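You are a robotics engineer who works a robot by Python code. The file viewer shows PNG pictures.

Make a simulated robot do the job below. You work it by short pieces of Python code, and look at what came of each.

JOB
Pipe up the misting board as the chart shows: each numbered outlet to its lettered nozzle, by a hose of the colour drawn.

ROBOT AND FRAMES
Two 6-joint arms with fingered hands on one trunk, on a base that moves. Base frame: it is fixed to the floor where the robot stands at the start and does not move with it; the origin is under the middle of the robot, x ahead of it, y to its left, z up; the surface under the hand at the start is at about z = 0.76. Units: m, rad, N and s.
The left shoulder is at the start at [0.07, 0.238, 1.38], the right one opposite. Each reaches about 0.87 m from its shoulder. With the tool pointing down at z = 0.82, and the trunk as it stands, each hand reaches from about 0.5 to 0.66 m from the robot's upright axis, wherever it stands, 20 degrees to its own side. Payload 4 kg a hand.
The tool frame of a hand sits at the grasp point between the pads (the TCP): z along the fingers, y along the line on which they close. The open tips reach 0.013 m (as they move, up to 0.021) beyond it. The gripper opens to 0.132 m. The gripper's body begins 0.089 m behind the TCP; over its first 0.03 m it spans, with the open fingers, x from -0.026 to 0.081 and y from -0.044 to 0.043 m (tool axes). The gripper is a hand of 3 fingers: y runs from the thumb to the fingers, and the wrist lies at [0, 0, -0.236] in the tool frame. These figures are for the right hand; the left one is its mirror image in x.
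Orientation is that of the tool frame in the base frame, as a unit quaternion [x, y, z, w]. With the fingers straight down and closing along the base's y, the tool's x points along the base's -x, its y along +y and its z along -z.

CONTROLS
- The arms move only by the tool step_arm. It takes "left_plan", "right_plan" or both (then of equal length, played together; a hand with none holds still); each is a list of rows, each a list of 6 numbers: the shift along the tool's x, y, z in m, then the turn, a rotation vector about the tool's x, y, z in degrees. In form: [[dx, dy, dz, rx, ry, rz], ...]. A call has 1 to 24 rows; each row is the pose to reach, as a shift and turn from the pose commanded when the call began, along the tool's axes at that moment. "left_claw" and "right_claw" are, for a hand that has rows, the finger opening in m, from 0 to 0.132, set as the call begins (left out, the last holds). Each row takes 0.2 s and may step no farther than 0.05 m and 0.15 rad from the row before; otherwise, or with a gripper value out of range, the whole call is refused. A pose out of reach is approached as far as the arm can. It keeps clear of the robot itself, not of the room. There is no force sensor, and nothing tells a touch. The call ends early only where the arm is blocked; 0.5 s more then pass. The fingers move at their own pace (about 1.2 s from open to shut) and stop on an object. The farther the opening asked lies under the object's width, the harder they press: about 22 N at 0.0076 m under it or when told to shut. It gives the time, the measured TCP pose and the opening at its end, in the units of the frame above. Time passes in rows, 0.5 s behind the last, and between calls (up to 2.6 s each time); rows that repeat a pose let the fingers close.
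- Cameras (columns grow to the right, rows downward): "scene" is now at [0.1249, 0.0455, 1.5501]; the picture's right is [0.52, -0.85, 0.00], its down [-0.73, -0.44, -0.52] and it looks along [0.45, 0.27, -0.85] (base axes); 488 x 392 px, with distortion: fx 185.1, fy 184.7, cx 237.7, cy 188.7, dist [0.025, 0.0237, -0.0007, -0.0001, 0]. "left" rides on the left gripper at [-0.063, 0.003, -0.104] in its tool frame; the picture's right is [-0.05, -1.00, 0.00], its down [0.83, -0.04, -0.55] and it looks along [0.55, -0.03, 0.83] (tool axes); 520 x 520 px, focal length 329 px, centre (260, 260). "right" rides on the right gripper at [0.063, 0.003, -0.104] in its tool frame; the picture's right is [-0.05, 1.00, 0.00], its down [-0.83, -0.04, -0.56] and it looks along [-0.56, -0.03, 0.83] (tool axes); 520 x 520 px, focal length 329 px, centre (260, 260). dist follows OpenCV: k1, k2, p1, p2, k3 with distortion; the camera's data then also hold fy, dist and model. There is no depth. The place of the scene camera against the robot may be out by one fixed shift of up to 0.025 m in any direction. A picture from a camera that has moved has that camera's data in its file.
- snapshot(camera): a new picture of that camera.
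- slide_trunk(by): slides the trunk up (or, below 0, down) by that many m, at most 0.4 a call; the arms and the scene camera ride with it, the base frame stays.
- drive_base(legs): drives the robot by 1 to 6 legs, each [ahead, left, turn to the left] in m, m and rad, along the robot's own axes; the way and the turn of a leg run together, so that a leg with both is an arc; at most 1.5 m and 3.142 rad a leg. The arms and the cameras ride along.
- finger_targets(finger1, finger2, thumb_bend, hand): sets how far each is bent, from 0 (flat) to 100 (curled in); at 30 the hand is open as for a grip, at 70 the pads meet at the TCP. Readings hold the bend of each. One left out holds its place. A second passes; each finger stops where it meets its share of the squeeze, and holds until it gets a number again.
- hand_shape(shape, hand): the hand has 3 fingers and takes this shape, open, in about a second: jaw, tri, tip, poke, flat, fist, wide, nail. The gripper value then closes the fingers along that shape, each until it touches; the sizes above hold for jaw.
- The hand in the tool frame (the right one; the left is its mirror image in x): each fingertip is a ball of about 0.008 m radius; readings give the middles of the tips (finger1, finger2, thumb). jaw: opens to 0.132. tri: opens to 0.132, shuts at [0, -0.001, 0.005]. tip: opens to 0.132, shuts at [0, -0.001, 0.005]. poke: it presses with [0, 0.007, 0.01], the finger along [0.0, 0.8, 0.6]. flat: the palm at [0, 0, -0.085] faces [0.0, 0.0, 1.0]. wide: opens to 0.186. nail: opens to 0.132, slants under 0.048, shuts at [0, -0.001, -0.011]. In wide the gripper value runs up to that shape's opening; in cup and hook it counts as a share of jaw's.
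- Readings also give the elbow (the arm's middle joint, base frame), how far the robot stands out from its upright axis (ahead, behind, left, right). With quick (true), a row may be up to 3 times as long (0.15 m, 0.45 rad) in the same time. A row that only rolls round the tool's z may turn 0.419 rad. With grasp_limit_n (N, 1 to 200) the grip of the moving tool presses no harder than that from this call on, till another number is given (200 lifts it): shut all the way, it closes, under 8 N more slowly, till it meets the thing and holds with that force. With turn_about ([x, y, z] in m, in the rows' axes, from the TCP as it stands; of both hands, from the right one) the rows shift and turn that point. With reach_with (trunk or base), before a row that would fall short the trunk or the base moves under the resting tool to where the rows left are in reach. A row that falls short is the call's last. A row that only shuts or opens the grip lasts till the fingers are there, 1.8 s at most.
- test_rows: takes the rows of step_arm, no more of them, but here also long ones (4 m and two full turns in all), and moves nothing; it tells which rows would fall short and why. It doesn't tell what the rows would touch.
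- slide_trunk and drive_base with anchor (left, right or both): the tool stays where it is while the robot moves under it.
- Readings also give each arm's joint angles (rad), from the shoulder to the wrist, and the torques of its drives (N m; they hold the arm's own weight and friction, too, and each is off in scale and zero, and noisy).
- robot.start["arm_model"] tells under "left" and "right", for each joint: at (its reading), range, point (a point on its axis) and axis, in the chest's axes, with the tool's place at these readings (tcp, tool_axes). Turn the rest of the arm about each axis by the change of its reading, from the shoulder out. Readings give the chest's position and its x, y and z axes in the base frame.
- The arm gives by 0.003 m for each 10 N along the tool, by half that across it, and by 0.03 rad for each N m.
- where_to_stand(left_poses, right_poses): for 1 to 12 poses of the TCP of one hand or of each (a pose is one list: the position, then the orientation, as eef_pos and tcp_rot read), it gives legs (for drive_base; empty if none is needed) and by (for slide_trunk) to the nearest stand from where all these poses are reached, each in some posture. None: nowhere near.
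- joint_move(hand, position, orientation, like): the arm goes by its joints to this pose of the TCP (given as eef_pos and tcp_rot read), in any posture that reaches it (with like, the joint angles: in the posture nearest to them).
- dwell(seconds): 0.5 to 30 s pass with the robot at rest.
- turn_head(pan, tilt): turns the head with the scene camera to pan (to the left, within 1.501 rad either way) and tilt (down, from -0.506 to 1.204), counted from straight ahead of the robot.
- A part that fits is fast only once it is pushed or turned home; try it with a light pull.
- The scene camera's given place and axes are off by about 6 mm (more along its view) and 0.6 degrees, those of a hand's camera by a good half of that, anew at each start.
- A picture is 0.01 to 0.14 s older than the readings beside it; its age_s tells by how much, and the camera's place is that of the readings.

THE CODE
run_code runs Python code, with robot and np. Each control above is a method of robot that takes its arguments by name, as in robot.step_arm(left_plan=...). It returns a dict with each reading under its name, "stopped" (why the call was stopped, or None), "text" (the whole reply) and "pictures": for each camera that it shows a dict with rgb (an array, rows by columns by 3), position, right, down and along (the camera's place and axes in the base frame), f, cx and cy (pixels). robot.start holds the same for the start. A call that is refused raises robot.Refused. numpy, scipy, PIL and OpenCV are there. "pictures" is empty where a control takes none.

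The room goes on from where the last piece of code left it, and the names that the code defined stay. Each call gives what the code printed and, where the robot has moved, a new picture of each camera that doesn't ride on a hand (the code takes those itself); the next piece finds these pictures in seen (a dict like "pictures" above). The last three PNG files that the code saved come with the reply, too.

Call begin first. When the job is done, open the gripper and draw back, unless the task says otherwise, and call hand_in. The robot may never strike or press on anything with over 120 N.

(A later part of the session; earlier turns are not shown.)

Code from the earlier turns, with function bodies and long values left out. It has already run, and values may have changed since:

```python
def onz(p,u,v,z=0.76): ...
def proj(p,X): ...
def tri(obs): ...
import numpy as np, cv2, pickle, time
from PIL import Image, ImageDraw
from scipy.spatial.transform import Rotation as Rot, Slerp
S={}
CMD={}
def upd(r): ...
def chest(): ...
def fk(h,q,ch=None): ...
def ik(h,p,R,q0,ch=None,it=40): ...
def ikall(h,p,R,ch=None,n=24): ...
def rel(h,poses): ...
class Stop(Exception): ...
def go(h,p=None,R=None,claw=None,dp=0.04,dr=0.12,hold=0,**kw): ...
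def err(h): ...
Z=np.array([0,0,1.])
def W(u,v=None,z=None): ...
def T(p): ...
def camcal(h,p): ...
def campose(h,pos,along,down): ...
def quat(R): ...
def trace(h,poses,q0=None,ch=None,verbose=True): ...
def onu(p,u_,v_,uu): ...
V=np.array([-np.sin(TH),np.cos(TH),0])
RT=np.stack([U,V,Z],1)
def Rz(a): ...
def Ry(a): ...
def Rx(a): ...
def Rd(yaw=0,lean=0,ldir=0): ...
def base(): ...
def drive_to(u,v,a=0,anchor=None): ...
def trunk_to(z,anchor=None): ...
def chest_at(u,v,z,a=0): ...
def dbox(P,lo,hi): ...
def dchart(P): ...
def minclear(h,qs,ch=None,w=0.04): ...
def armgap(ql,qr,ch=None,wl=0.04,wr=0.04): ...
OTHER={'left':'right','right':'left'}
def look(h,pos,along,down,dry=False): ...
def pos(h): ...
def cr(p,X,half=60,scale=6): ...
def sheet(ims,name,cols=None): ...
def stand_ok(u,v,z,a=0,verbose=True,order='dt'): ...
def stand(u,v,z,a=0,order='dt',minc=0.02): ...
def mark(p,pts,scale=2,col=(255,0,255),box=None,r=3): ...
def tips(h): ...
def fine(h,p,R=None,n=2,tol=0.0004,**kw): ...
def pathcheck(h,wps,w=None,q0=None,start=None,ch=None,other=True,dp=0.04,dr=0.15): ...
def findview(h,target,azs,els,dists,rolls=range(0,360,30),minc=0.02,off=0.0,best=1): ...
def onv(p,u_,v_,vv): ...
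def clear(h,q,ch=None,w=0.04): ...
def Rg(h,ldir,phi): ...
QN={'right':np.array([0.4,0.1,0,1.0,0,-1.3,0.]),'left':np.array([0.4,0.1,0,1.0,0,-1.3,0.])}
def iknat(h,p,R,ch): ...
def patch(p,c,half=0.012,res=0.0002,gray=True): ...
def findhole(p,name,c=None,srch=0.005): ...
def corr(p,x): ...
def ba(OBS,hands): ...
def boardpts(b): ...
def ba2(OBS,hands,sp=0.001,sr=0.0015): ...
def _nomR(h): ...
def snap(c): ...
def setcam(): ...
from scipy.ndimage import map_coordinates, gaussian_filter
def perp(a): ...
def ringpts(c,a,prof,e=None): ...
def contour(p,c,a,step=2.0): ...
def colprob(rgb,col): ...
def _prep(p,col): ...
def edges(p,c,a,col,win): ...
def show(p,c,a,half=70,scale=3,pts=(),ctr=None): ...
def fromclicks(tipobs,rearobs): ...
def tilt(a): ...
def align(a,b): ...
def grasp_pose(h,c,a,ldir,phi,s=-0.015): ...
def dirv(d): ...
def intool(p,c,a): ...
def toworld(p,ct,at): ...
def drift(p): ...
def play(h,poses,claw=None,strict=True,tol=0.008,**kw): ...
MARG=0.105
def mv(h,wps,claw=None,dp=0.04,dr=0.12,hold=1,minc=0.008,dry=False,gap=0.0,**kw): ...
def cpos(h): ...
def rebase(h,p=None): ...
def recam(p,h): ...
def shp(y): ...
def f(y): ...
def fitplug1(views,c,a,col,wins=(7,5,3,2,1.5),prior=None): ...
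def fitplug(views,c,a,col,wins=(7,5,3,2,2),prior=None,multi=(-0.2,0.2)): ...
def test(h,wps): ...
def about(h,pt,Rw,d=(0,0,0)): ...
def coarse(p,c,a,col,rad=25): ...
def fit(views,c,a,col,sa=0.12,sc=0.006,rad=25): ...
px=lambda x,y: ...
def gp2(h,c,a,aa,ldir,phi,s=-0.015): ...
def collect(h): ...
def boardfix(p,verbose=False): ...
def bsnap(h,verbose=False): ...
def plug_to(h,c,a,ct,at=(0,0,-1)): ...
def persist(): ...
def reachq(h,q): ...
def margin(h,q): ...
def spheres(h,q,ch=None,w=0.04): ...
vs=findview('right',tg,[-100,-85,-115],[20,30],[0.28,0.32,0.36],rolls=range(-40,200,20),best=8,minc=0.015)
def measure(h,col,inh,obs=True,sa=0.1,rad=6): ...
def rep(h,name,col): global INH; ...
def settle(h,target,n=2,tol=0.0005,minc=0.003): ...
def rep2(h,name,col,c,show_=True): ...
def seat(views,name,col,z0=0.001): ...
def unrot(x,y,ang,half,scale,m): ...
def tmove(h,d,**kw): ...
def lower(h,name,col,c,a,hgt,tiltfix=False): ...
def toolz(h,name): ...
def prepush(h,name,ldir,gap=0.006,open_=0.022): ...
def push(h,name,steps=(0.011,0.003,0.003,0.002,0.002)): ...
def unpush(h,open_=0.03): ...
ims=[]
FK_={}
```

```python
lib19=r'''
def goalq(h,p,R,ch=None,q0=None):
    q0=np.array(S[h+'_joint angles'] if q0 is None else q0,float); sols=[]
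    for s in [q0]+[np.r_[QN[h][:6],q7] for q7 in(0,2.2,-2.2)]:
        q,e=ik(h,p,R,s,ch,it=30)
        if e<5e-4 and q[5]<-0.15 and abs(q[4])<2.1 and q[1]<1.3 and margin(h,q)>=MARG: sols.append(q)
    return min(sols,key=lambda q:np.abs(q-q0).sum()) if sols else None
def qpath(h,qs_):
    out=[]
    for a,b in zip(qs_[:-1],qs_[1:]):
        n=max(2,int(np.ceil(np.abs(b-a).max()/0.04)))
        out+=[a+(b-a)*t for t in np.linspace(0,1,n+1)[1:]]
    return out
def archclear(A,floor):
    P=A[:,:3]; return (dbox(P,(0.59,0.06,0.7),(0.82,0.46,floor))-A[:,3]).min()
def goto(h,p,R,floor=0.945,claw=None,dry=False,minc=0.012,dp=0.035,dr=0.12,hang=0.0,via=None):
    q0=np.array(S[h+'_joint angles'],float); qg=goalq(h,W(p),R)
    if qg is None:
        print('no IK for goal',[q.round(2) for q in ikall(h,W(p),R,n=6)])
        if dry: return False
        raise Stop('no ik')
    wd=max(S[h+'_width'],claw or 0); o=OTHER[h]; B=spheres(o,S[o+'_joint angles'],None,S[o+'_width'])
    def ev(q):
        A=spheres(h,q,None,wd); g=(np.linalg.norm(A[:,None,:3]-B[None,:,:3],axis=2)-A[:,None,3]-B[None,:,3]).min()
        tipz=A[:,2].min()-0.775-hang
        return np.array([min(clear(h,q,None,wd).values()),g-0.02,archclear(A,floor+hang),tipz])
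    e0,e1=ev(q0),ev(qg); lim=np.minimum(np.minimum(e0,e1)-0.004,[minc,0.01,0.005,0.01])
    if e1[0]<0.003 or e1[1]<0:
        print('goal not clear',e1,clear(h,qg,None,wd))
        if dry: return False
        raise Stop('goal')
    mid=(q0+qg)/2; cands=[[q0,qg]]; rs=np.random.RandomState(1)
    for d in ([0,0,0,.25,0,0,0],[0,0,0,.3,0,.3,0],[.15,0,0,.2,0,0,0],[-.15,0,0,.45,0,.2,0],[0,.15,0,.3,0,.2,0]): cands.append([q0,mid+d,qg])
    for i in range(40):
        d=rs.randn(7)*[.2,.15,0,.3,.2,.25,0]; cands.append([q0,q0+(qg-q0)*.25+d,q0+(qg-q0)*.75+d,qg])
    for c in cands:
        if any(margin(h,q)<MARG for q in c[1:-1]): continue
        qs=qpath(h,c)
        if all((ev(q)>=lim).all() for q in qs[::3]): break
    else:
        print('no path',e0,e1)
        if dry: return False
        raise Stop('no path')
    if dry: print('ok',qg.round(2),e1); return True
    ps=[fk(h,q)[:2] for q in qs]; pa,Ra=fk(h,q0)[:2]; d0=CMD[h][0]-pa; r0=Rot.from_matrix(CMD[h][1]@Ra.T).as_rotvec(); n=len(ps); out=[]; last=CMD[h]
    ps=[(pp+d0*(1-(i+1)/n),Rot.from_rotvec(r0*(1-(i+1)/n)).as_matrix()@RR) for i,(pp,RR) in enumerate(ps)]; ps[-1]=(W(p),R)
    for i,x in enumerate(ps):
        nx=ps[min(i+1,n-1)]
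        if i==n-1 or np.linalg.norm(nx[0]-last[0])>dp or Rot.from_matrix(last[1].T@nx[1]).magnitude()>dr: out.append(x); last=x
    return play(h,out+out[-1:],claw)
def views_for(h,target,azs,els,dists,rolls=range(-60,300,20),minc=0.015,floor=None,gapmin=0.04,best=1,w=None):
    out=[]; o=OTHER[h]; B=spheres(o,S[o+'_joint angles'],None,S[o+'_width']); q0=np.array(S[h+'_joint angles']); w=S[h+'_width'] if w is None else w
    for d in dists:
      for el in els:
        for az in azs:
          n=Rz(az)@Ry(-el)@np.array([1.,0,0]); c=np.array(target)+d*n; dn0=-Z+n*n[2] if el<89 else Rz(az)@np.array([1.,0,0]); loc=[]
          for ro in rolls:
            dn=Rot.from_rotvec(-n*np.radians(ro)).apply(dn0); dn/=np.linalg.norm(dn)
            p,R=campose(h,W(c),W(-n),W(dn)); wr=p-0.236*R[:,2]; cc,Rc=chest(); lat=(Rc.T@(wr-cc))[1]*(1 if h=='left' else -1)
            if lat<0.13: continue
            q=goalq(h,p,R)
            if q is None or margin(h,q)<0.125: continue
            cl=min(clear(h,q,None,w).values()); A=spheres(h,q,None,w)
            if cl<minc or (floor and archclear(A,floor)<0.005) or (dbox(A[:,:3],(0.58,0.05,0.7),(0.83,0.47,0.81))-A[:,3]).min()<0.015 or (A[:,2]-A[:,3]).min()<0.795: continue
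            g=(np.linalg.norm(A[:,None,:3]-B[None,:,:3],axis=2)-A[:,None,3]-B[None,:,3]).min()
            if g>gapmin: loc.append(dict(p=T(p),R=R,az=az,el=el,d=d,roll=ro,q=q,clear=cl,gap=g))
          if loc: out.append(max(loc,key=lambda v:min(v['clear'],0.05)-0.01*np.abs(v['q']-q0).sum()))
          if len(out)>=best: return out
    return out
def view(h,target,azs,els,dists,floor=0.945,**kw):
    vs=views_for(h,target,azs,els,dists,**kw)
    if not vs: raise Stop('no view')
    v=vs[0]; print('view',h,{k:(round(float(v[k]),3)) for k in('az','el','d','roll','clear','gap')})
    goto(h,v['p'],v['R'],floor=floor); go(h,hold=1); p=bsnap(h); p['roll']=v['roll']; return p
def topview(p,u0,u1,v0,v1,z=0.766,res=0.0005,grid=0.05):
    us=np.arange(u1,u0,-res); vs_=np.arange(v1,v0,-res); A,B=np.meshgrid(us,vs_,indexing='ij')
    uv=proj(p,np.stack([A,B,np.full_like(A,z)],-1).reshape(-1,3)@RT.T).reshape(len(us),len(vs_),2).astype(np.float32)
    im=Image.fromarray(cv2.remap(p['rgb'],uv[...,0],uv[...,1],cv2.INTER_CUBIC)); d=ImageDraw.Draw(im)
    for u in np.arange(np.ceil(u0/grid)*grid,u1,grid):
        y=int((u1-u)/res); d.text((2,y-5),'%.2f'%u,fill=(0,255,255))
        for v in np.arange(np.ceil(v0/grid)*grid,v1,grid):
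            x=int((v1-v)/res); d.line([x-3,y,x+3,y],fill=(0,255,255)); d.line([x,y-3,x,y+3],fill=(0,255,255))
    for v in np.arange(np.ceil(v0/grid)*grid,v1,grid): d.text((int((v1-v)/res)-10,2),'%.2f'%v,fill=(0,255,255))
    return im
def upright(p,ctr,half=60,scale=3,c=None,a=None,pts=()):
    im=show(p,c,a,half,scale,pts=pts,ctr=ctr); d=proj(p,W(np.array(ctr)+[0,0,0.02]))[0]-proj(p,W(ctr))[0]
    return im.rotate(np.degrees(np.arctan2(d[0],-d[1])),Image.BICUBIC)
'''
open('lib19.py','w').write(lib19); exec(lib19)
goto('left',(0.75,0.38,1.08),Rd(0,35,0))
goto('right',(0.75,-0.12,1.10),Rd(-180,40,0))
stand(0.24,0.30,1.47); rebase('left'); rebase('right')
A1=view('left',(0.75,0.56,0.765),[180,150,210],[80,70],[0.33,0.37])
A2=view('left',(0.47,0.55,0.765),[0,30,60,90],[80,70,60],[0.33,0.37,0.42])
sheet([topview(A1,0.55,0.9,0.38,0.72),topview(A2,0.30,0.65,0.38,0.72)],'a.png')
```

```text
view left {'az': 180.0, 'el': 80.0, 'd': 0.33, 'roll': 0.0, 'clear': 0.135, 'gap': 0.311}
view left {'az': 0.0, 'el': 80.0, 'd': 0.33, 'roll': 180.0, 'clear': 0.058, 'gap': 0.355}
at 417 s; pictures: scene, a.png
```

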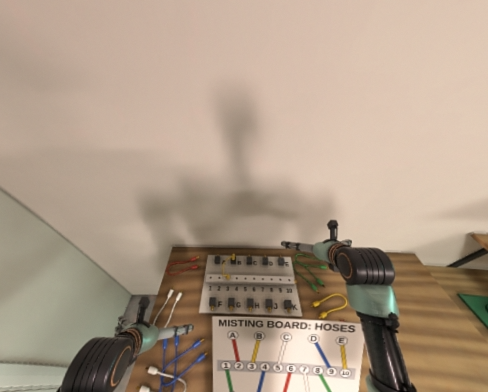

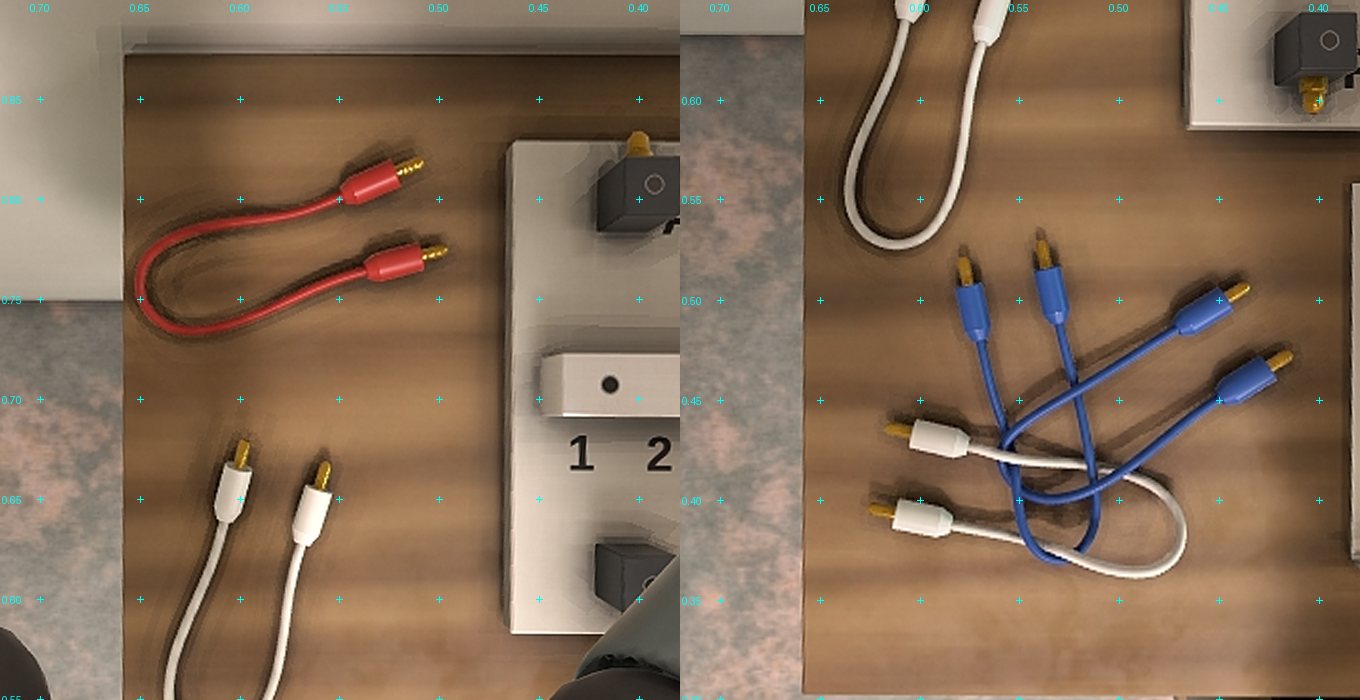

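```python
lib20=r'''
ZT=0.7675
def flatprior(z=ZT,sz=0.0012): return lambda cc,aa: np.array([(cc[2]-z)/sz,aa[2]/0.03])
def fitflat(views,c,a,col,rad=12,z=ZT):
    c=np.array(c,float); a=np.array(a,float)/np.linalg.norm(a)
    if rad:
        p=views[-1]; cc,_=coarse(p,c,a,col,rad); c=T(onz(p,*proj(p,W(cc))[0],z))
    return fitplug1(views,c,a,col,(6,4,3,2,2),flatprior(z))
def cigR(d,tau):
    d=np.array([d[0],d[1],0.]); d/=np.linalg.norm(d); t=np.radians(tau)
    z=-Z*np.cos(t)+d*np.sin(t); y=-d*np.cos(t)-Z*np.sin(t); return RT@np.stack([np.cross(y,z),y,z],1)
BALL=np.array([0,0.010,0.0047])
def cigpose(c,a,tau=25,s=-0.012,up=0.001):
    R=cigR(a,tau); return np.array(c)+s*np.array(a)+[0,0,up]-T(R@BALL),R
def cigshape(h):
    upd(robot.hand_shape(shape='jaw',hand=h)); go(h,claw=0.004,hold=1,grasp_limit_n=200); upd(robot.finger_targets(thumb_bend=30,hand=h)); upd(robot.dwell(seconds=1.0)); print(S[h+'_fingertips'])
'''
open('lib20.py','w').write(lib20); exec(lib20)
c,a,info=fitflat([A1],(0.7715,0.5095,ZT),(0.2,-0.98,0),'red'); print(c,a,info)
g,R=cigpose(c,a)
goto('left',g+[0,0,0.16],R,floor=0.93)
cigshape('left')
mv('left',[(g+[0,0,0.03],R)],dp=0.02,hold=2); G=bsnap('left',True)
c,a,info=fitflat([G],c,a,'red'); print(c,a,info,fitplug1([G,A1],c,a,'red',(3,2,2)))
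show(G,c,a,130,2.5,pts=[T(t) for t in tips('left')]).save('a.png')
```

```text
[0.7716 0.5106 0.7677] [ 0.2514 -0.9679 -0.0038] {'n': [43], 'med': 0.37, 'score': 34.1, 'sh': array([-0., -0.])}
[[-0.0123, 0.01, 0.0049], [0.0118, 0.0092, 0.0044], [-0.0005, -0.0764, 0.0049]]
left holes ['1', '2', 'A', 'F'] fix mm [-1.1 -0.3  0.3  0.1 -0.5  0.3] res 0.13999999999999999
[0.7787 0.5174 0.7675] [ 0.254  -0.9672 -0.    ] {'n': [4], 'med': 0.38, 'score': 3.0, 'sh': array([-0., -0.])} (array([0.7787, 0.5174, 0.7675]), array([ 0.2544, -0.9671, -0.0002]), {'n': [4, 0], 'med': 0.38, 'score': 3.0, 'sh': array([-0., -0.,  0.,  0.])})
at 431 s; pictures: scene, a.png
```

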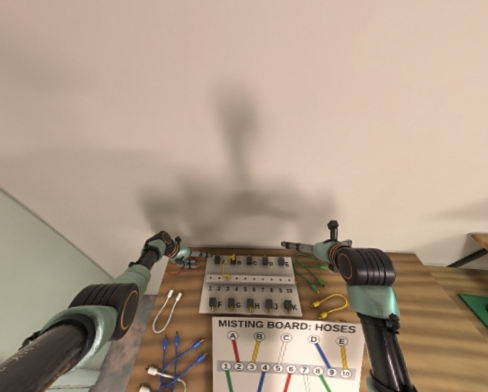

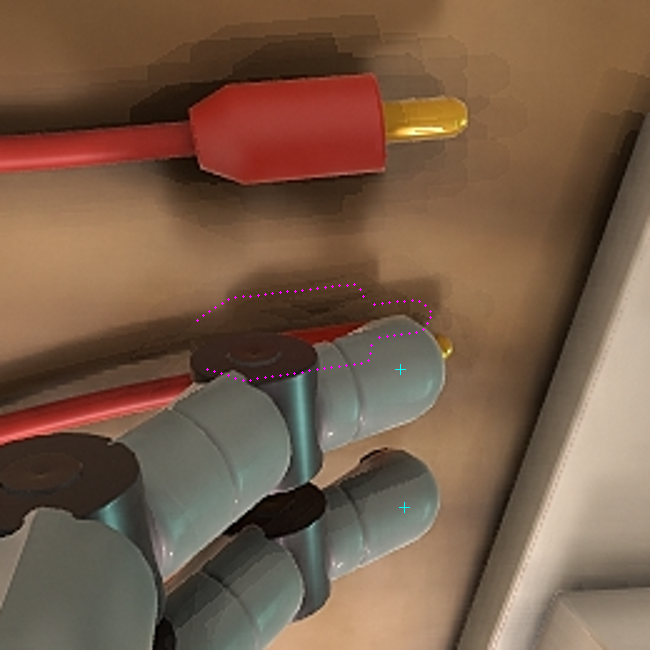

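```python
mv('left',[(g+[0,0,0.07],R)],dp=0.02,hold=2); G=bsnap('left',True)
c,a,info=fitflat([G],(0.7716,0.5106,ZT),(0.25,-0.97,0),'red'); print(c,a,info,fitplug1([G,A1],c,a,'red',(3,2,2)))
im=show(G,c,a,70,3)
g,R=cigpose(c,a)
mv('left',[(g+[0,0,0.014],R)],dp=0.015,hold=2); print(settle('left',g+[0,0,0.014])); G=bsnap('left')
sheet([im,show(G,c,a,70,3,pts=[T(t) for t in tips('left')])],'a.png')
```

```text
left holes ['1', '2', '4', 'A', 'F'] fix mm [-1.  -0.7  0.5  0.3 -0.5 -0.3] res 0.18000000000000002
[0.7732 0.5116 0.7684] [ 0.2674 -0.9636  0.0046] {'n': [83], 'med': 0.31, 'score': 64.9, 'sh': array([0.2, 0.3])} (array([0.7731, 0.5117, 0.7695]), array([ 0.2703, -0.9626,  0.0173]), {'n': [83, 44], 'med': 0.31, 'score': 103.8, 'sh': array([-0.3, -0.3,  0.9,  1.6])})
left err 0.0021 margin 0.04 clear 0.038 wall armgap 0.355 q [ 0.67  0.11  0.    0.19  0.69 -0.89  1.32]
Traceback (most recent call last):
  File "code96", line 6, in <module>
    mv('left',[(g+[0,0,0.014],R)],dp=0.015,hold=2); print(settle('left',g+[0,0,0.014])); G=bsnap('left')
    ~~^^^^^^^^^^^^^^^^^^^^^^^^^^^^^^^^^^^^^^^^^^^^
Stop: plan refused
at 432 s; pictures: scene
```

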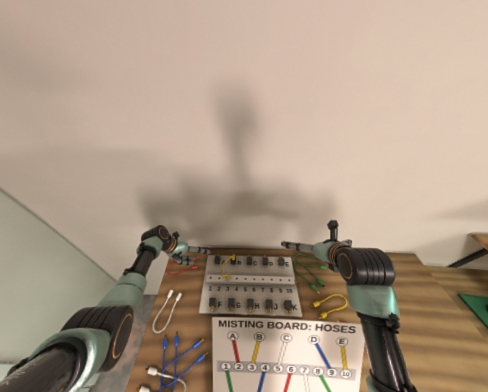

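```python
lib21=r'''
def shift(u=None,v=None,z=None,anchor='both',minc=0.01):
    """move base/trunk under anchored tools, after a check"""
    b=base(); z0=S['chest position'][2]; u=b[0] if u is None else u; v=b[1] if v is None else v; z=z0 if z is None else z
    assert u<=0.305 and -0.22<=v<=0.31
    qs={h:np.array(S[h+'_joint angles'],float) for h in OTHER}; tgt={h:fk(h,qs[h])[:2] for h in OTHER}
    c0,Rc=chest(); pts=[np.array([0,0,0]),W(u-b[0],v-b[1],0),W(u-b[0],v-b[1],z-z0)]
    for s,e in zip(pts[:-1],pts[1:]):
        for t in np.linspace(0,1,6)[1:]:
            ch=(c0+s+(e-s)*t,Rc)
            for h in OTHER:
                if anchor in('both',h):
                    qs[h],er=ik(h,*tgt[h],qs[h],ch)
                    if er>1e-3 or margin(h,qs[h])<min(MARG,margin(h,np.array(S[h+'_joint angles']))-0.01): print('shift: out of reach',h,qs[h].round(2)); raise Stop('shift')
                cl=clear(h,qs[h],ch,S[h+'_width'])
                if min(cl.values())<minc: print('shift: not clear',h,cl); raise Stop('shift')
    drive_to(u,v,b[2],anchor); trunk_to(z,anchor); rebase('left'); rebase('right')
'''
open('lib21.py','w').write(lib21); exec(lib21)
shift(z=1.42)
mv('left',[(g+[0,0,0.014],R)],dp=0.015,hold=2); print(settle('left',g+[0,0,0.014])); G=bsnap('left')
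sheet([im,show(G,c,a,70,3,pts=[T(t) for t in tips('left')])],'a.png')
```

```text
shift: out of reach right [-0.14  0.03  0.    2.42  0.02 -1.58  1.6 ]
Traceback (most recent call last):
  File "code97", line 21, in <module>
    shift(z=1.42)
    ~~~~~^^^^^^^^
Stop: shift
at 432 s; pictures: none, as the robot has not moved
```

```python
shift(z=1.42,anchor='left'); print(clear('right',S['right_joint angles'],None,0.186))
mv('left',[(g+[0,0,0.014],R)],dp=0.015,hold=2); print(settle('left',g+[0,0,0.014])); G=bsnap('left')
sheet([im,show(G,c,a,70,3,pts=[T(t) for t in tips('left')])],'a.png')
```

```text
{'chart': np.float64(0.12760925465432651), 'wall': np.float64(0.15299060430594857), 'table': np.float64(0.2858676574354318), 'board': np.float64(0.3084902106758244), 'shelf': np.float64(0.5710666133497903)}
[-0.0019  0.0011 -0.0015]
at 436 s; pictures: scene, a.png
```

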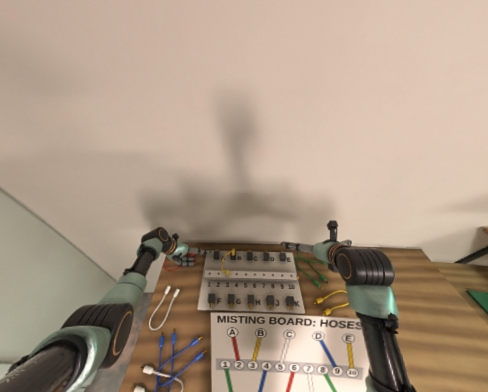

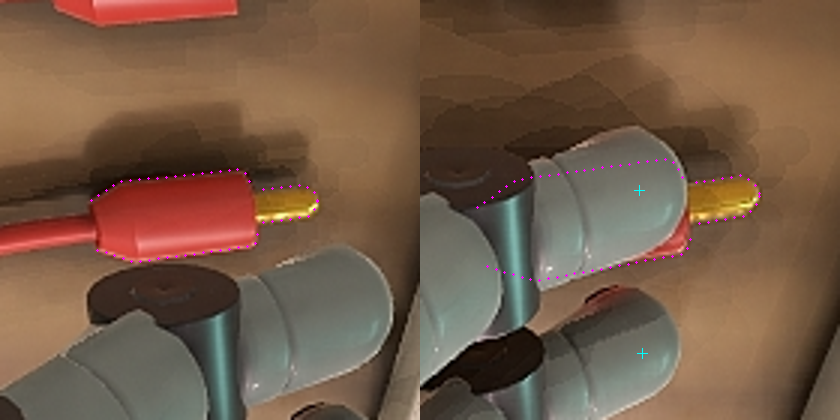

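```python
def st(h,tag=''):
    G=bsnap(h); t,R=G['tool']; ft=np.array(S[h+'_fingertips']); b=T(t+ft@R.T)
    print(tag,'balls z',((b[:2,2]-0.7605)*1000).round(1),'tool-cmd',((T(t)-cpos(h))*1000).round(1),'tq',S[h+'_joint torques'][0],S[h+'_joint torques'][3],(ft[:2]*1000).round().ravel()); return G
G=st('left'); ims=[]
for dz in (0.006,0.004,0.003,0.003):
    mv('left',[(cpos('left')+[0,0,-dz],None)],dp=0.002,hold=2); G=st('left'); ims.append(show(G,c,a,60,3))
sheet(ims,'a.png')
```

```text
balls z [21.3 22.1] tool-cmd [-0.2  1.6 -1.1] tq 13.07 5.78 [-12.  10.   5.  12.   9.   4.]
 balls z [15.7 16.5] tool-cmd [-0.4  0.5 -0.7] tq 12.56 5.7 [-12.  10.   5.  12.   9.   4.]
 balls z [14.6 14.5] tool-cmd [0.6 1.1 1.9] tq 11.85 4.63 [-12.   9.   5.  12.   8.   6.]
 balls z [13.4 13.1] tool-cmd [0.9 2.9 2. ] tq 10.47 3.14 [-12.   7.   4.  12.   7.   4.]
 balls z [14.1 14.9] tool-cmd [1.4 2.  5.4] tq 10.13 2.98 [-12.   6.   4.  12.   6.   4.]
at 441 s; pictures: scene, a.png
```

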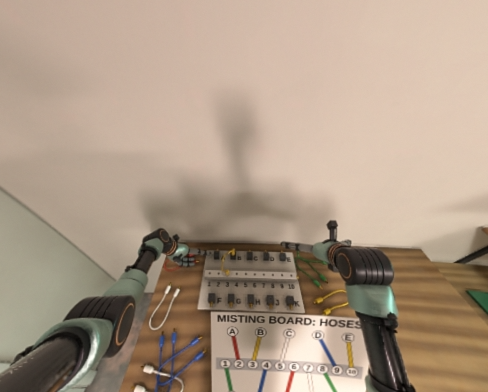

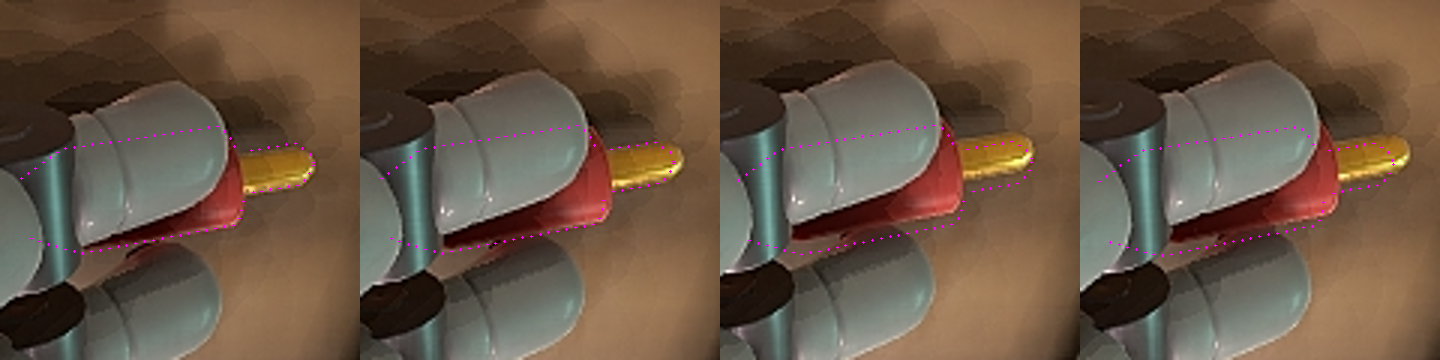

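```python
ims=[]
for dz in (0.003,0.003,0.003):
    mv('left',[(cpos('left')+[0,0,-dz],None)],dp=0.002,hold=2,tol=0.014); G=st('left'); ims.append(show(G,c,a,60,3))
    t,R_=G['tool']
    if T(t+np.array(S['left_fingertips'])@R_.T)[:2,2].mean()-0.7605<0.0095: break
sheet(ims,'a.png')
```

```text
balls z [12.3 13.6] tool-cmd [0.4 3.8 5.6] tq 8.07 2.48 [-12.   5.   4.  12.   4.   2.]
 balls z [11.6 11.4] tool-cmd [0.  5.1 6.6] tq 7.53 1.69 [-12.   4.   3.  12.   3.   3.]
 balls z [13.6 14.3] tool-cmd [1.6 5.  9.8] tq 6.79 1.88 [-12.   2.   2.  12.   1.   1.]
at 443 s; pictures: scene, a.png
```

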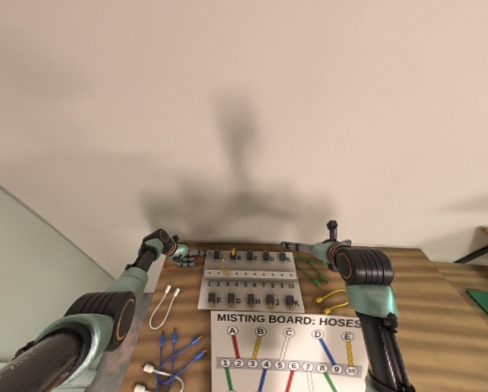

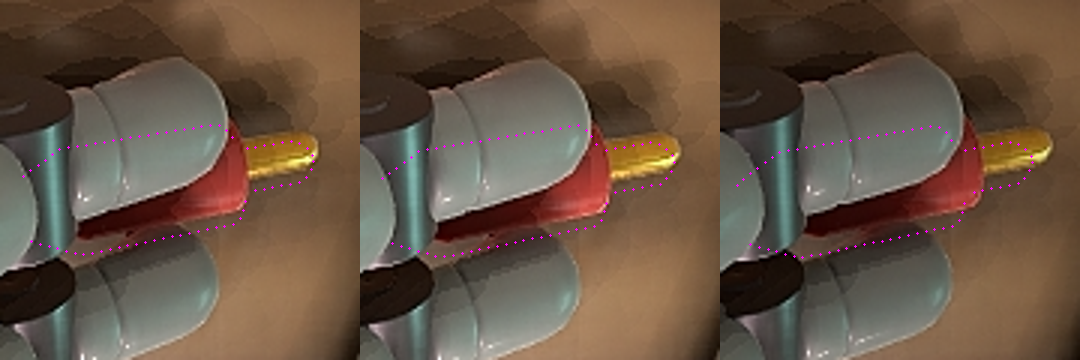

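```python
ims=[]
for dz in (0.014,0.012,0.02):
    mv('left',[(cpos('left')+[0,0,dz],None)],dp=0.004,hold=2,tol=0.014); G=st('left'); ims.append(show(G,c,a,90,2.5,ctr=pos('left')))
sheet(ims,'a.png')
```

```text
balls z [12.6 13.3] tool-cmd [0.8 1.4 0.7] tq 10.42 4.06 [-12.   6.   6.  12.   8.   5.]
 balls z [21.5 22.2] tool-cmd [-0.5  1.5 -0.9] tq 13.4 5.42 [-12.   8.   7.  12.  10.   5.]
 balls z [41.9 42.5] tool-cmd [-0.4  1.3 -0.6] tq 12.77 5.83 [-12.   8.   7.  12.  10.   5.]
at 448 s; pictures: scene, a.png
```

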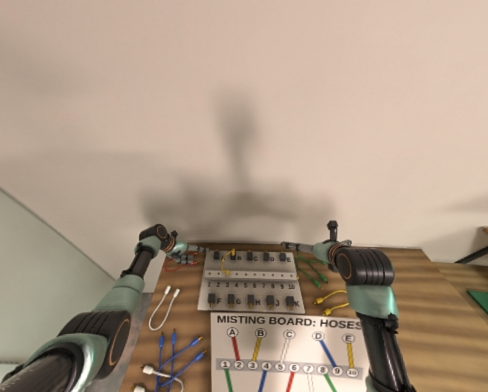

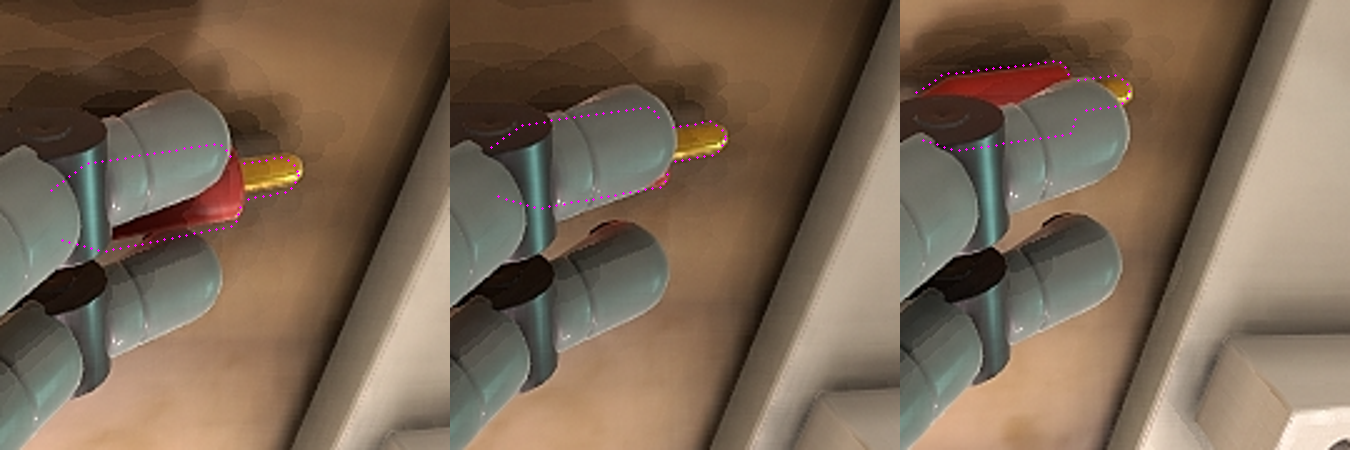

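```python
mv('left',[(cpos('left')+[0,0,0.05],None)],dp=0.02); G=bsnap('left')
c,a,info=fitflat([G],c,a,'red'); print(c,a,info)
upd(robot.hand_shape(shape='jaw',hand='left'))
lib22=r'''
def hosepts(p,col,c,a,L=0.06,z0=0.0065,z1=0.004):
    """follow the hose back from the plug's rear on the table; returns points every 4 mm"""
    pb=_prep(p,col)[0]; x=np.array(c)-0.028*np.array(a); d=-np.array([a[0],a[1],0.]); d/=np.linalg.norm(d); out=[x.copy()]
    for i in range(int(L/0.004)):
        n=np.cross(Z,d); ts=np.linspace(-0.005,0.005,41); m=x+d*0.004; m[2]=0.7605+max(z1,z0-(z0-z1)*i/10)
        uv=proj(p,(m+ts[:,None]*n)@RT.T); w=map_coordinates(pb,[uv[:,1],uv[:,0]],order=1)+1e-6
        m=m+n*(w@ts/w.sum()); dn=m-x; dn[2]=0; dn/=np.linalg.norm(dn); d=0.5*d+0.5*dn; d/=np.linalg.norm(d); x=m; out.append(x.copy())
    return np.array(out)
def ang(d): return np.degrees(np.arctan2(d[1],d[0]))
'''
open('lib22.py','w').write(lib22); exec(lib22)
hp=hosepts(G,'red',c,a); print(hp[[3,6,9,12]])
ld=ang(hp[3]-hp[9]); ctr=(hp[3]+hp[6]+hp[9])/3; print(ld,ctr)
g=np.r_[ctr[:2],0.7605+0.0138]; R=Rg('left',ld,0)
print(goto('left',g+[0,0,0.10],R,dry=True), goalq('left',W(g),R))
topview(G,0.70,0.85,0.48,0.68).save('a.png')
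```

```text
[0.7733 0.5113 0.7689] [ 0.2814 -0.9596 -0.0055] {'n': [77], 'med': 0.34, 'score': 63.3, 'sh': array([0.3, 0.3])}
[[0.761  0.5493 0.7665]
 [0.7565 0.5605 0.7657]
 [0.7517 0.5715 0.765 ]
 [0.7467 0.5824 0.7645]]
-67.36666171191575 [0.7564 0.5604 0.7658]
ok [ 0.34  0.04  0.    1.26  0.04 -1.6  -2.77] [0.0483 0.3094 0.0516 0.0943]
True [ 0.4431  0.0327  0.      0.7808  0.0323 -1.224  -2.7807]
at 450 s; pictures: scene, a.png
```

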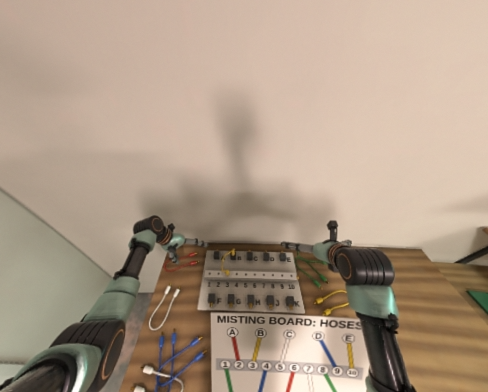

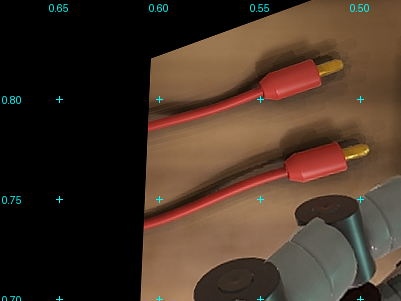

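```python
goto('left',g+[0,0,0.10],R,claw=0.018)
mv('left',[(g+[0,0,0.02],R)],dp=0.015,hold=2); settle('left',g+[0,0,0.02],n=1)
mv('left',[(cpos('left')+[0,0,-0.02],None)],dp=0.005,hold=2); G0=st('left')
go('left',claw=0.002,hold=3,grasp_limit_n=3); upd(robot.dwell(seconds=1)); G1=st('left'); print(S['left_fingertips'])
mv('left',[(cpos('left')+[0,0,0.04],None)],dp=0.006,hold=2); G2=st('left'); print(S['left_fingertips'])
sheet([show(p,None,None,130,2,ctr=T(p['tool'][0])) for p in (G0,G1,G2)],'a.png')
```

```text
balls z [9.8 9.6] tool-cmd [-1.2 -0.   0.4] tq 13.37 5.64 [-12.  18.   5.  12.  17.   5.]
 balls z [9.9 9.2] tool-cmd [-1.2  0.1  0.6] tq 13.1 5.71 [-12.   3.   5.  12.   5.   6.]
[[-0.0119, 0.0034, 0.005], [0.0122, 0.0051, 0.0057], [0.001, -0.0088, 0.0059]]
 balls z [49.3 48.6] tool-cmd [-0.9  1.8  0.1] tq 13.03 5.68 [-12.   3.   5.  12.   5.   6.]
[[-0.0119, 0.0034, 0.005], [0.0122, 0.0051, 0.0057], [0.001, -0.0088, 0.0059]]
at 472 s; pictures: scene, a.png
```

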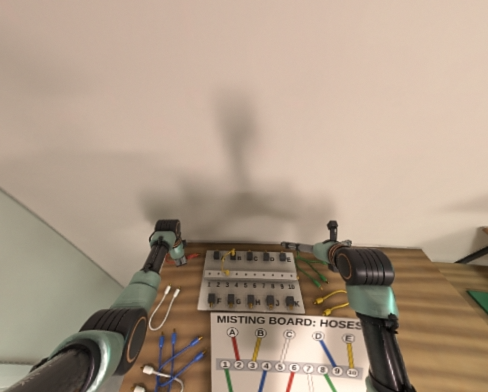

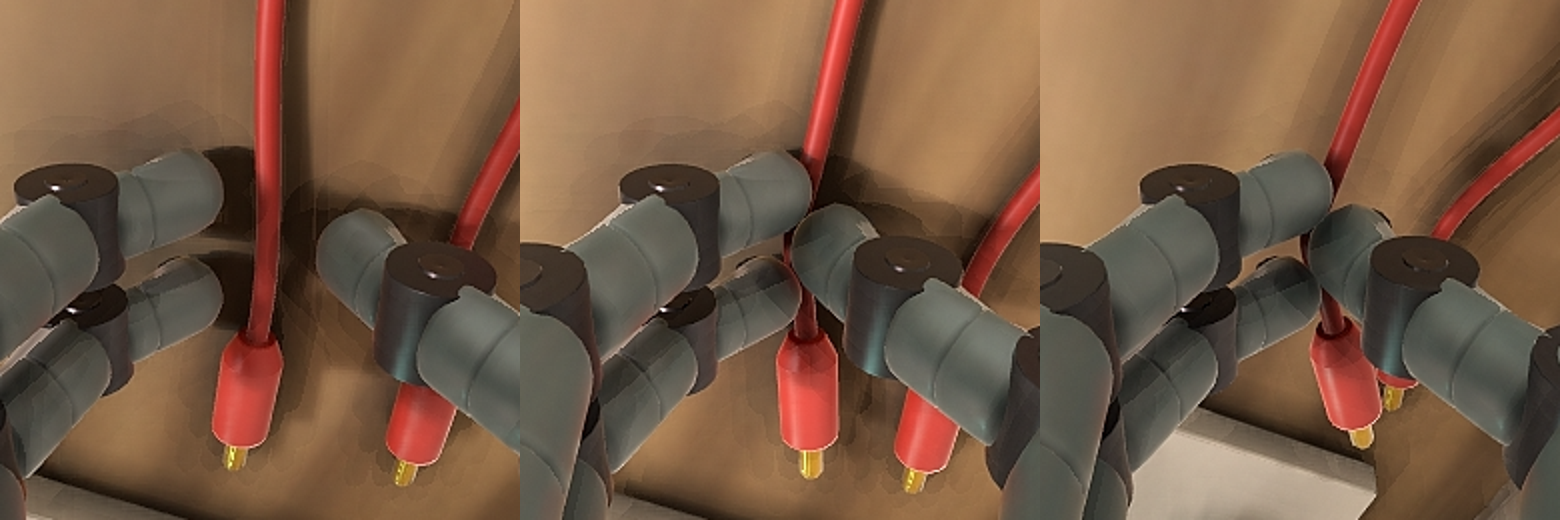

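```python
mv('left',[(cpos('left')+[-0.01,-0.01,0.10],None)],dp=0.012,hold=1)
shift(z=1.47,anchor=None)
mv('left',[((0.745,0.545,0.99),None)],dp=0.012,hold=1) if mv('left',[((0.745,0.545,0.99),None)],dry=True) else None
def Rh(h,al,lean): return Rd(al if h=='left' else al+180,lean,al)
goto('left',(0.745,0.50,1.0),Rh('left',-80,68),dp=0.02,dr=0.08,hang=0.1); upd(robot.dwell(seconds=2))
G=bsnap('left',True); print(S['left_fingertips'])
O=view('right',(0.72,0.45,0.86),[-100,-110,-90,-120],[20,27,35],[0.30,0.34,0.38,0.42],floor=0.94)
sheet([mark(G,[],1.2),upright(O,(0.72,0.45,0.9),130,2.4)],'a.png')
```

```text
left err 0.0000 margin 0.17 clear 0.087 wall armgap 0.332 q [ 0.31  0.01  0.    1.52  0.02 -1.83 -2.76]
left holes ['1', '6', '7', '8', '9', '10', 'D', 'E', 'G', 'H', 'K'] fix mm [-1.1 -0.2  0.3 -0.4  0.2  0.8] res 0.22000000000000003
[[-0.0119, 0.0029, 0.005], [0.0115, 0.0045, 0.0049], [0.0003, -0.0048, 0.0046]]
view right {'az': -100.0, 'el': 20.0, 'd': 0.3, 'roll': 220.0, 'clear': 0.051, 'gap': 0.187}
at 508 s; pictures: scene, a.png
```

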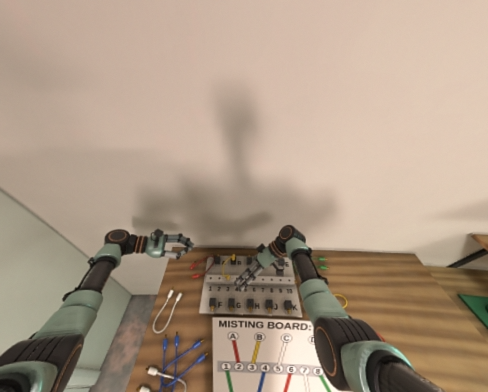

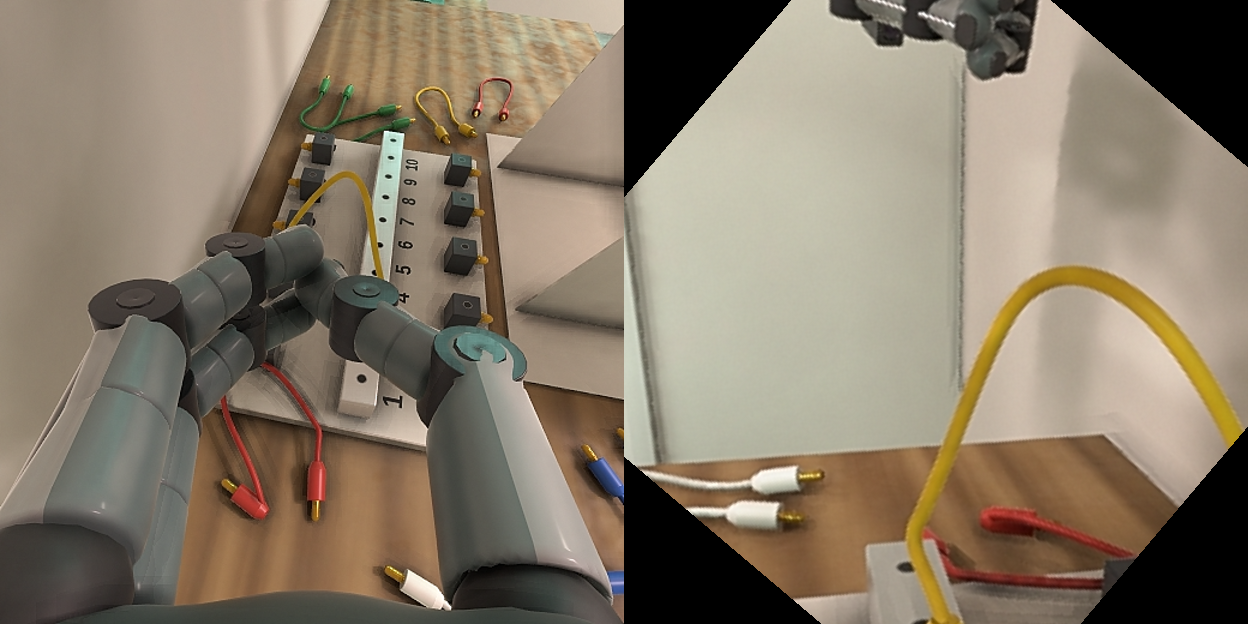

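```python
go('left',claw=0.132,hold=2,grasp_limit_n=200)
A1=view('left',(0.75,0.50,0.765),[180,150,210],[80,70],[0.26,0.30])
sheet([topview(A1,0.64,0.86,0.36,0.62,res=0.0004),mark(A1,[],550/520)],'a.png')
```

```text
view left {'az': 180.0, 'el': 80.0, 'd': 0.26, 'roll': 100.0, 'clear': 0.069, 'gap': 0.167}
at 514 s; pictures: scene, a.png
```

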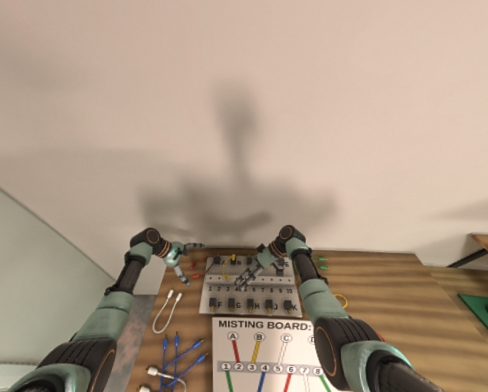

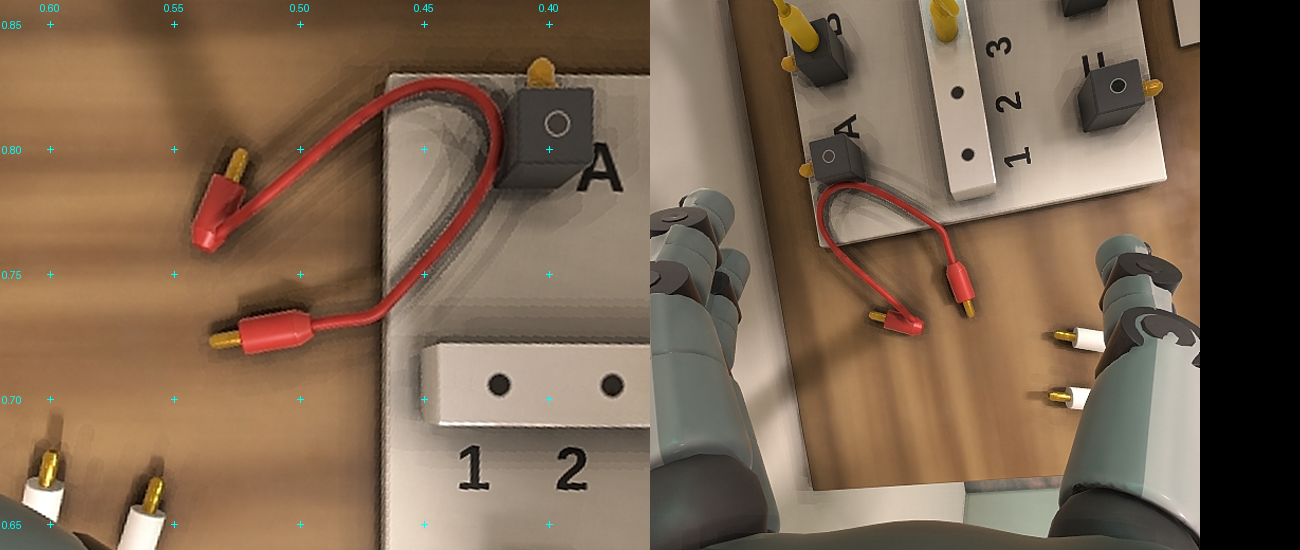

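```python
lib23=r'''
def gripA(h,c,a,camside,s=-0.014):
    """hand upright, fingers across the lying plug; camside 'hose' or 'pin'"""
    ld=ang(a)+(0 if camside=='hose' else 180); R=Rg(h,ld,0); g=np.array(c)+s*np.array([a[0],a[1],0]); g[2]=c[2]+0.0058
    return g,R
def pickA(h,c,a,col,camside,s=-0.014,open_=0.03,force=10,floor=0.945,z=ZT,hov=0.10):
    g,R=gripA(h,c,a,camside,s)
    goto(h,g+[0,0,hov],R,claw=open_,floor=floor)
    mv(h,[(g+[0,0,0.06],R)],dp=0.02,hold=2); G=bsnap(h)
    c,a,info=fitflat([G],c,a,col,z=z,rad=10); print('plug',c,a,info); im=show(G,c,a,60,3)
    g,R=gripA(h,c,a,camside,s)
    mv(h,[(g+[0,0,0.02],R)],dp=0.015,hold=2); settle(h,g+[0,0,0.02],n=1)
    mv(h,[(cpos(h)+[0,0,-0.0205],None)],dp=0.005,hold=2); G=bsnap(h)
    print('at plug',intool(G,c+s*a,a),'ball z',(T(G['tool'][0])[2]-0.0047-0.7605).round(4))
    return c,a,G,im
def closeA(h,c,a,col,force=10,w=0.004):
    go(h,claw=w,hold=2,grasp_limit_n=force); upd(robot.dwell(seconds=0.6)); G=bsnap(h)
    c,a,info=fit([G],c,a,col,rad=0); print('tips',(np.array(S[h+'_fingertips'])*1000).round().ravel(),intool(G,c,a),info['score']); return c,a,G
'''
open('lib23.py','w').write(lib23); exec(lib23)
goto('right',(0.75,0.05,1.10),Rd(-180,40,0))
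c,a,info=fitflat([A1],(0.7255,0.5225,ZT),(-0.17,0.98,0),'red'); print(c,a,info)
shift(z=1.42,anchor=None)
c,a,G,im=pickA('left',c,a,'red','hose',s=-0.016,hov=0.13)
sheet([im,show(G,c,a,90,2,pts=[T(t) for t in tips('left')])],'a.png')
```

```text
[0.7255 0.5226 0.7677] [-0.1507  0.988  -0.0326] {'n': [60], 'med': 0.17, 'score': 50.7, 'sh': array([-0.1, -0. ])}
plug [0.7254 0.5214 0.7673] [-0.1582  0.9775 -0.1395] {'n': [72], 'med': 0.28, 'score': 62.6, 'sh': array([ 0. , -0.2])}
at plug (array([-0.0009,  0.0008,  0.0039]), array([ 0.9897, -0.0036,  0.1433])) ball z 0.0082
at 530 s; pictures: scene, a.png
```

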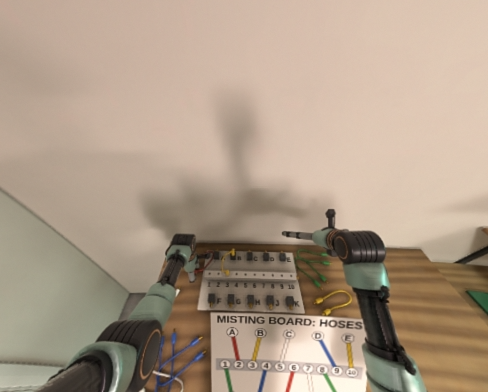

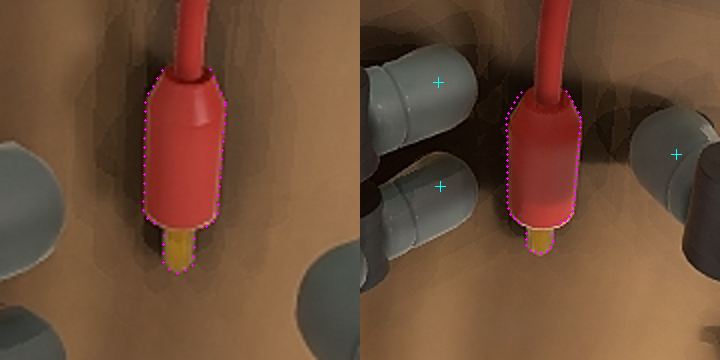

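```python
c,a,G1=closeA('left',c,a,'red',force=8); INH=intool(G1,c,a)
mv('left',[(cpos('left')+[0,0.005,0.03],None)],dp=0.006,hold=1); G2=bsnap('left'); c,a,info=fit([G2],*toworld(G2,*INH),'red',rad=0); print(intool(G2,c,a),info)
ims=[show(G1,*toworld(G1,*INH),80,2.5),show(G2,c,a,80,2.5)]
mv('left',[((0.735,0.53,0.92),None)],dp=0.012,hold=1)
shift(z=1.47,anchor=None); upd(robot.dwell(seconds=1))
G3=bsnap('left'); c,a,info=fit([G3],*toworld(G3,*INH),'red',rad=0); print(intool(G3,c,a),info,S['left_fingertips'])
O=view('right',(0.73,0.5,0.88),[-100,-110,-90,-120],[20,27,35],[0.34,0.38,0.42],floor=0.94)
sheet(ims+[mark(G3,[],400/520),upright(O,(0.73,0.53,0.89),120,400/240)],'a.png')
```

```text
tips [-12.  12.   4.  12.  12.   5.   0. -14.   4.] (array([ 0.0177, -0.0029,  0.0088]), array([ 0.9858, -0.082 ,  0.1468])) 48.5
(array([ 0.0204, -0.0027,  0.013 ]), array([ 0.9896, -0.0854,  0.1155])) {'n': [86], 'med': 0.56, 'score': 50.2, 'sh': array([0., 0.])}
(array([ 0.0195, -0.0024,  0.0116]), array([ 0.9904, -0.0759,  0.1152])) {'n': [87], 'med': 0.62, 'score': 50.4, 'sh': array([-0., -0.])} [[-0.0116, 0.0119, 0.0045], [0.0123, 0.0119, 0.0049], [0.0001, -0.0136, 0.0043]]
view right {'az': -100.0, 'el': 20.0, 'd': 0.34, 'roll': 240.0, 'clear': 0.061, 'gap': 0.13}
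at 548 s; pictures: scene, a.png
```

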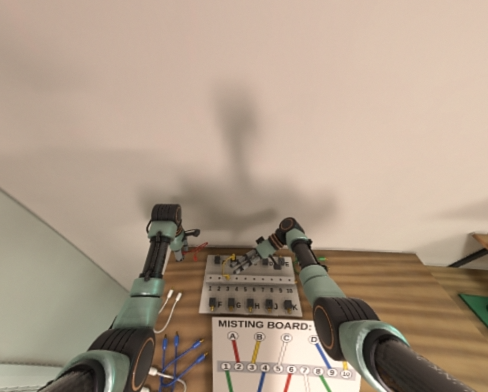

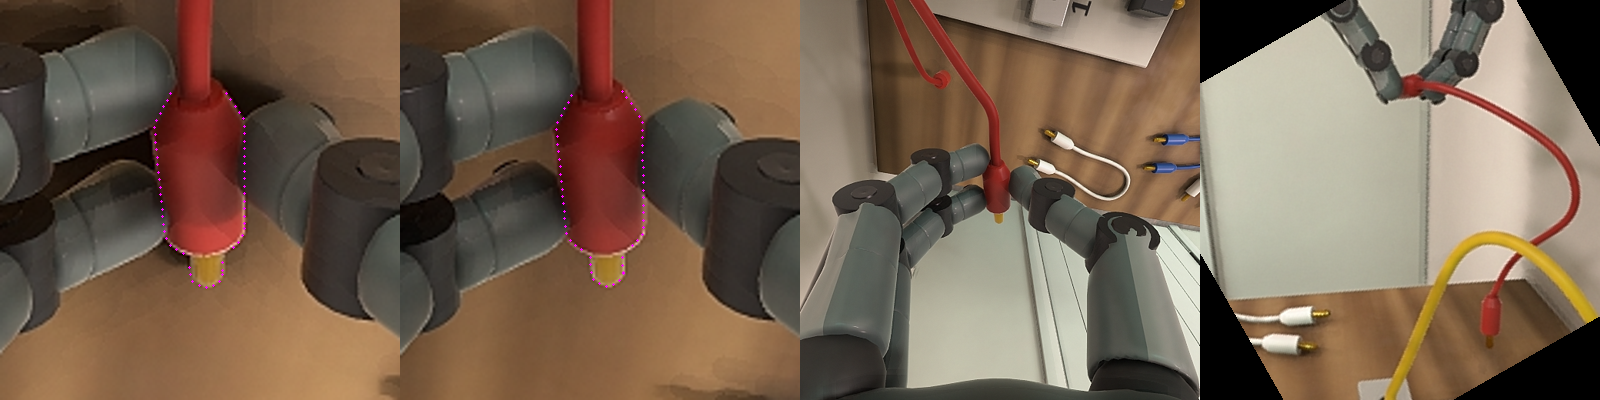

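```python
def locate(p_list,guess,col,rad=30,a=(0,0,-1),sa=0.25):
    return fit(p_list,guess,a,col,sa=sa,sc=0.02,rad=rad)
tipO=unrot(1490-1200,346,np.degrees(np.arctan2(*((proj(O,W(0.73,0.53,0.91))[0]-proj(O,W(0.73,0.53,0.89))[0])*[1,-1]))),120,400/240,proj(O,W(0.73,0.53,0.89))[0])
Xh=tri([(O,*tipO),(G3,(938-800)*1.3,76*1.3)]); print(T(Xh[0]),Xh[1])
ch_,ah,info=locate([O,G3],T(Xh[0])+[0,0,0.016],'red',rad=10); print(ch_,tilt(ah),info,pos('left'))
ims=[upright(O,ch_+[0,0,0.03],60,3,ch_,ah)]
for an in (-20,20):
    p_,R_=CMD['left']; Rw=Rot.from_rotvec(V*np.radians(an)).as_matrix()
    ok=mv('left',[(None,Rw@R_)],dry=True)
    if not ok: continue
    mv('left',[(None,Rw@R_)],dr=0.06,hold=2); upd(robot.dwell(seconds=2)); O2=bsnap('right')
    ims.append(upright(O2,ch_+[0,0,0.03],60,3)); mv('left',[(None,R_)],dr=0.06,hold=2)
sheet(ims,'a.png')
```

```text
[0.7976 0.5196 0.7759] [array([-1.2,  2.3]), array([3.6, 1.8])]
[0.7925 0.5164 0.7906] (np.float64(0.8), np.float64(35.0)) {'n': [32, 28], 'med': 0.23, 'score': 51.8, 'sh': array([ 0.2, -0. , -0. , -0.2])} [0.7362 0.5291 0.9662]
left err 0.0000 margin 0.21 clear 0.098 wall armgap 0.112 q [ 0.01 -0.04  0.    1.79 -0.04 -1.45  0.14]
left err 0.0000 margin 0.06 clear 0.020 wall armgap 0.141 q [ 0.56 -0.03  0.    1.04 -0.02 -1.95  0.16]
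at 553 s; pictures: scene, a.png
```

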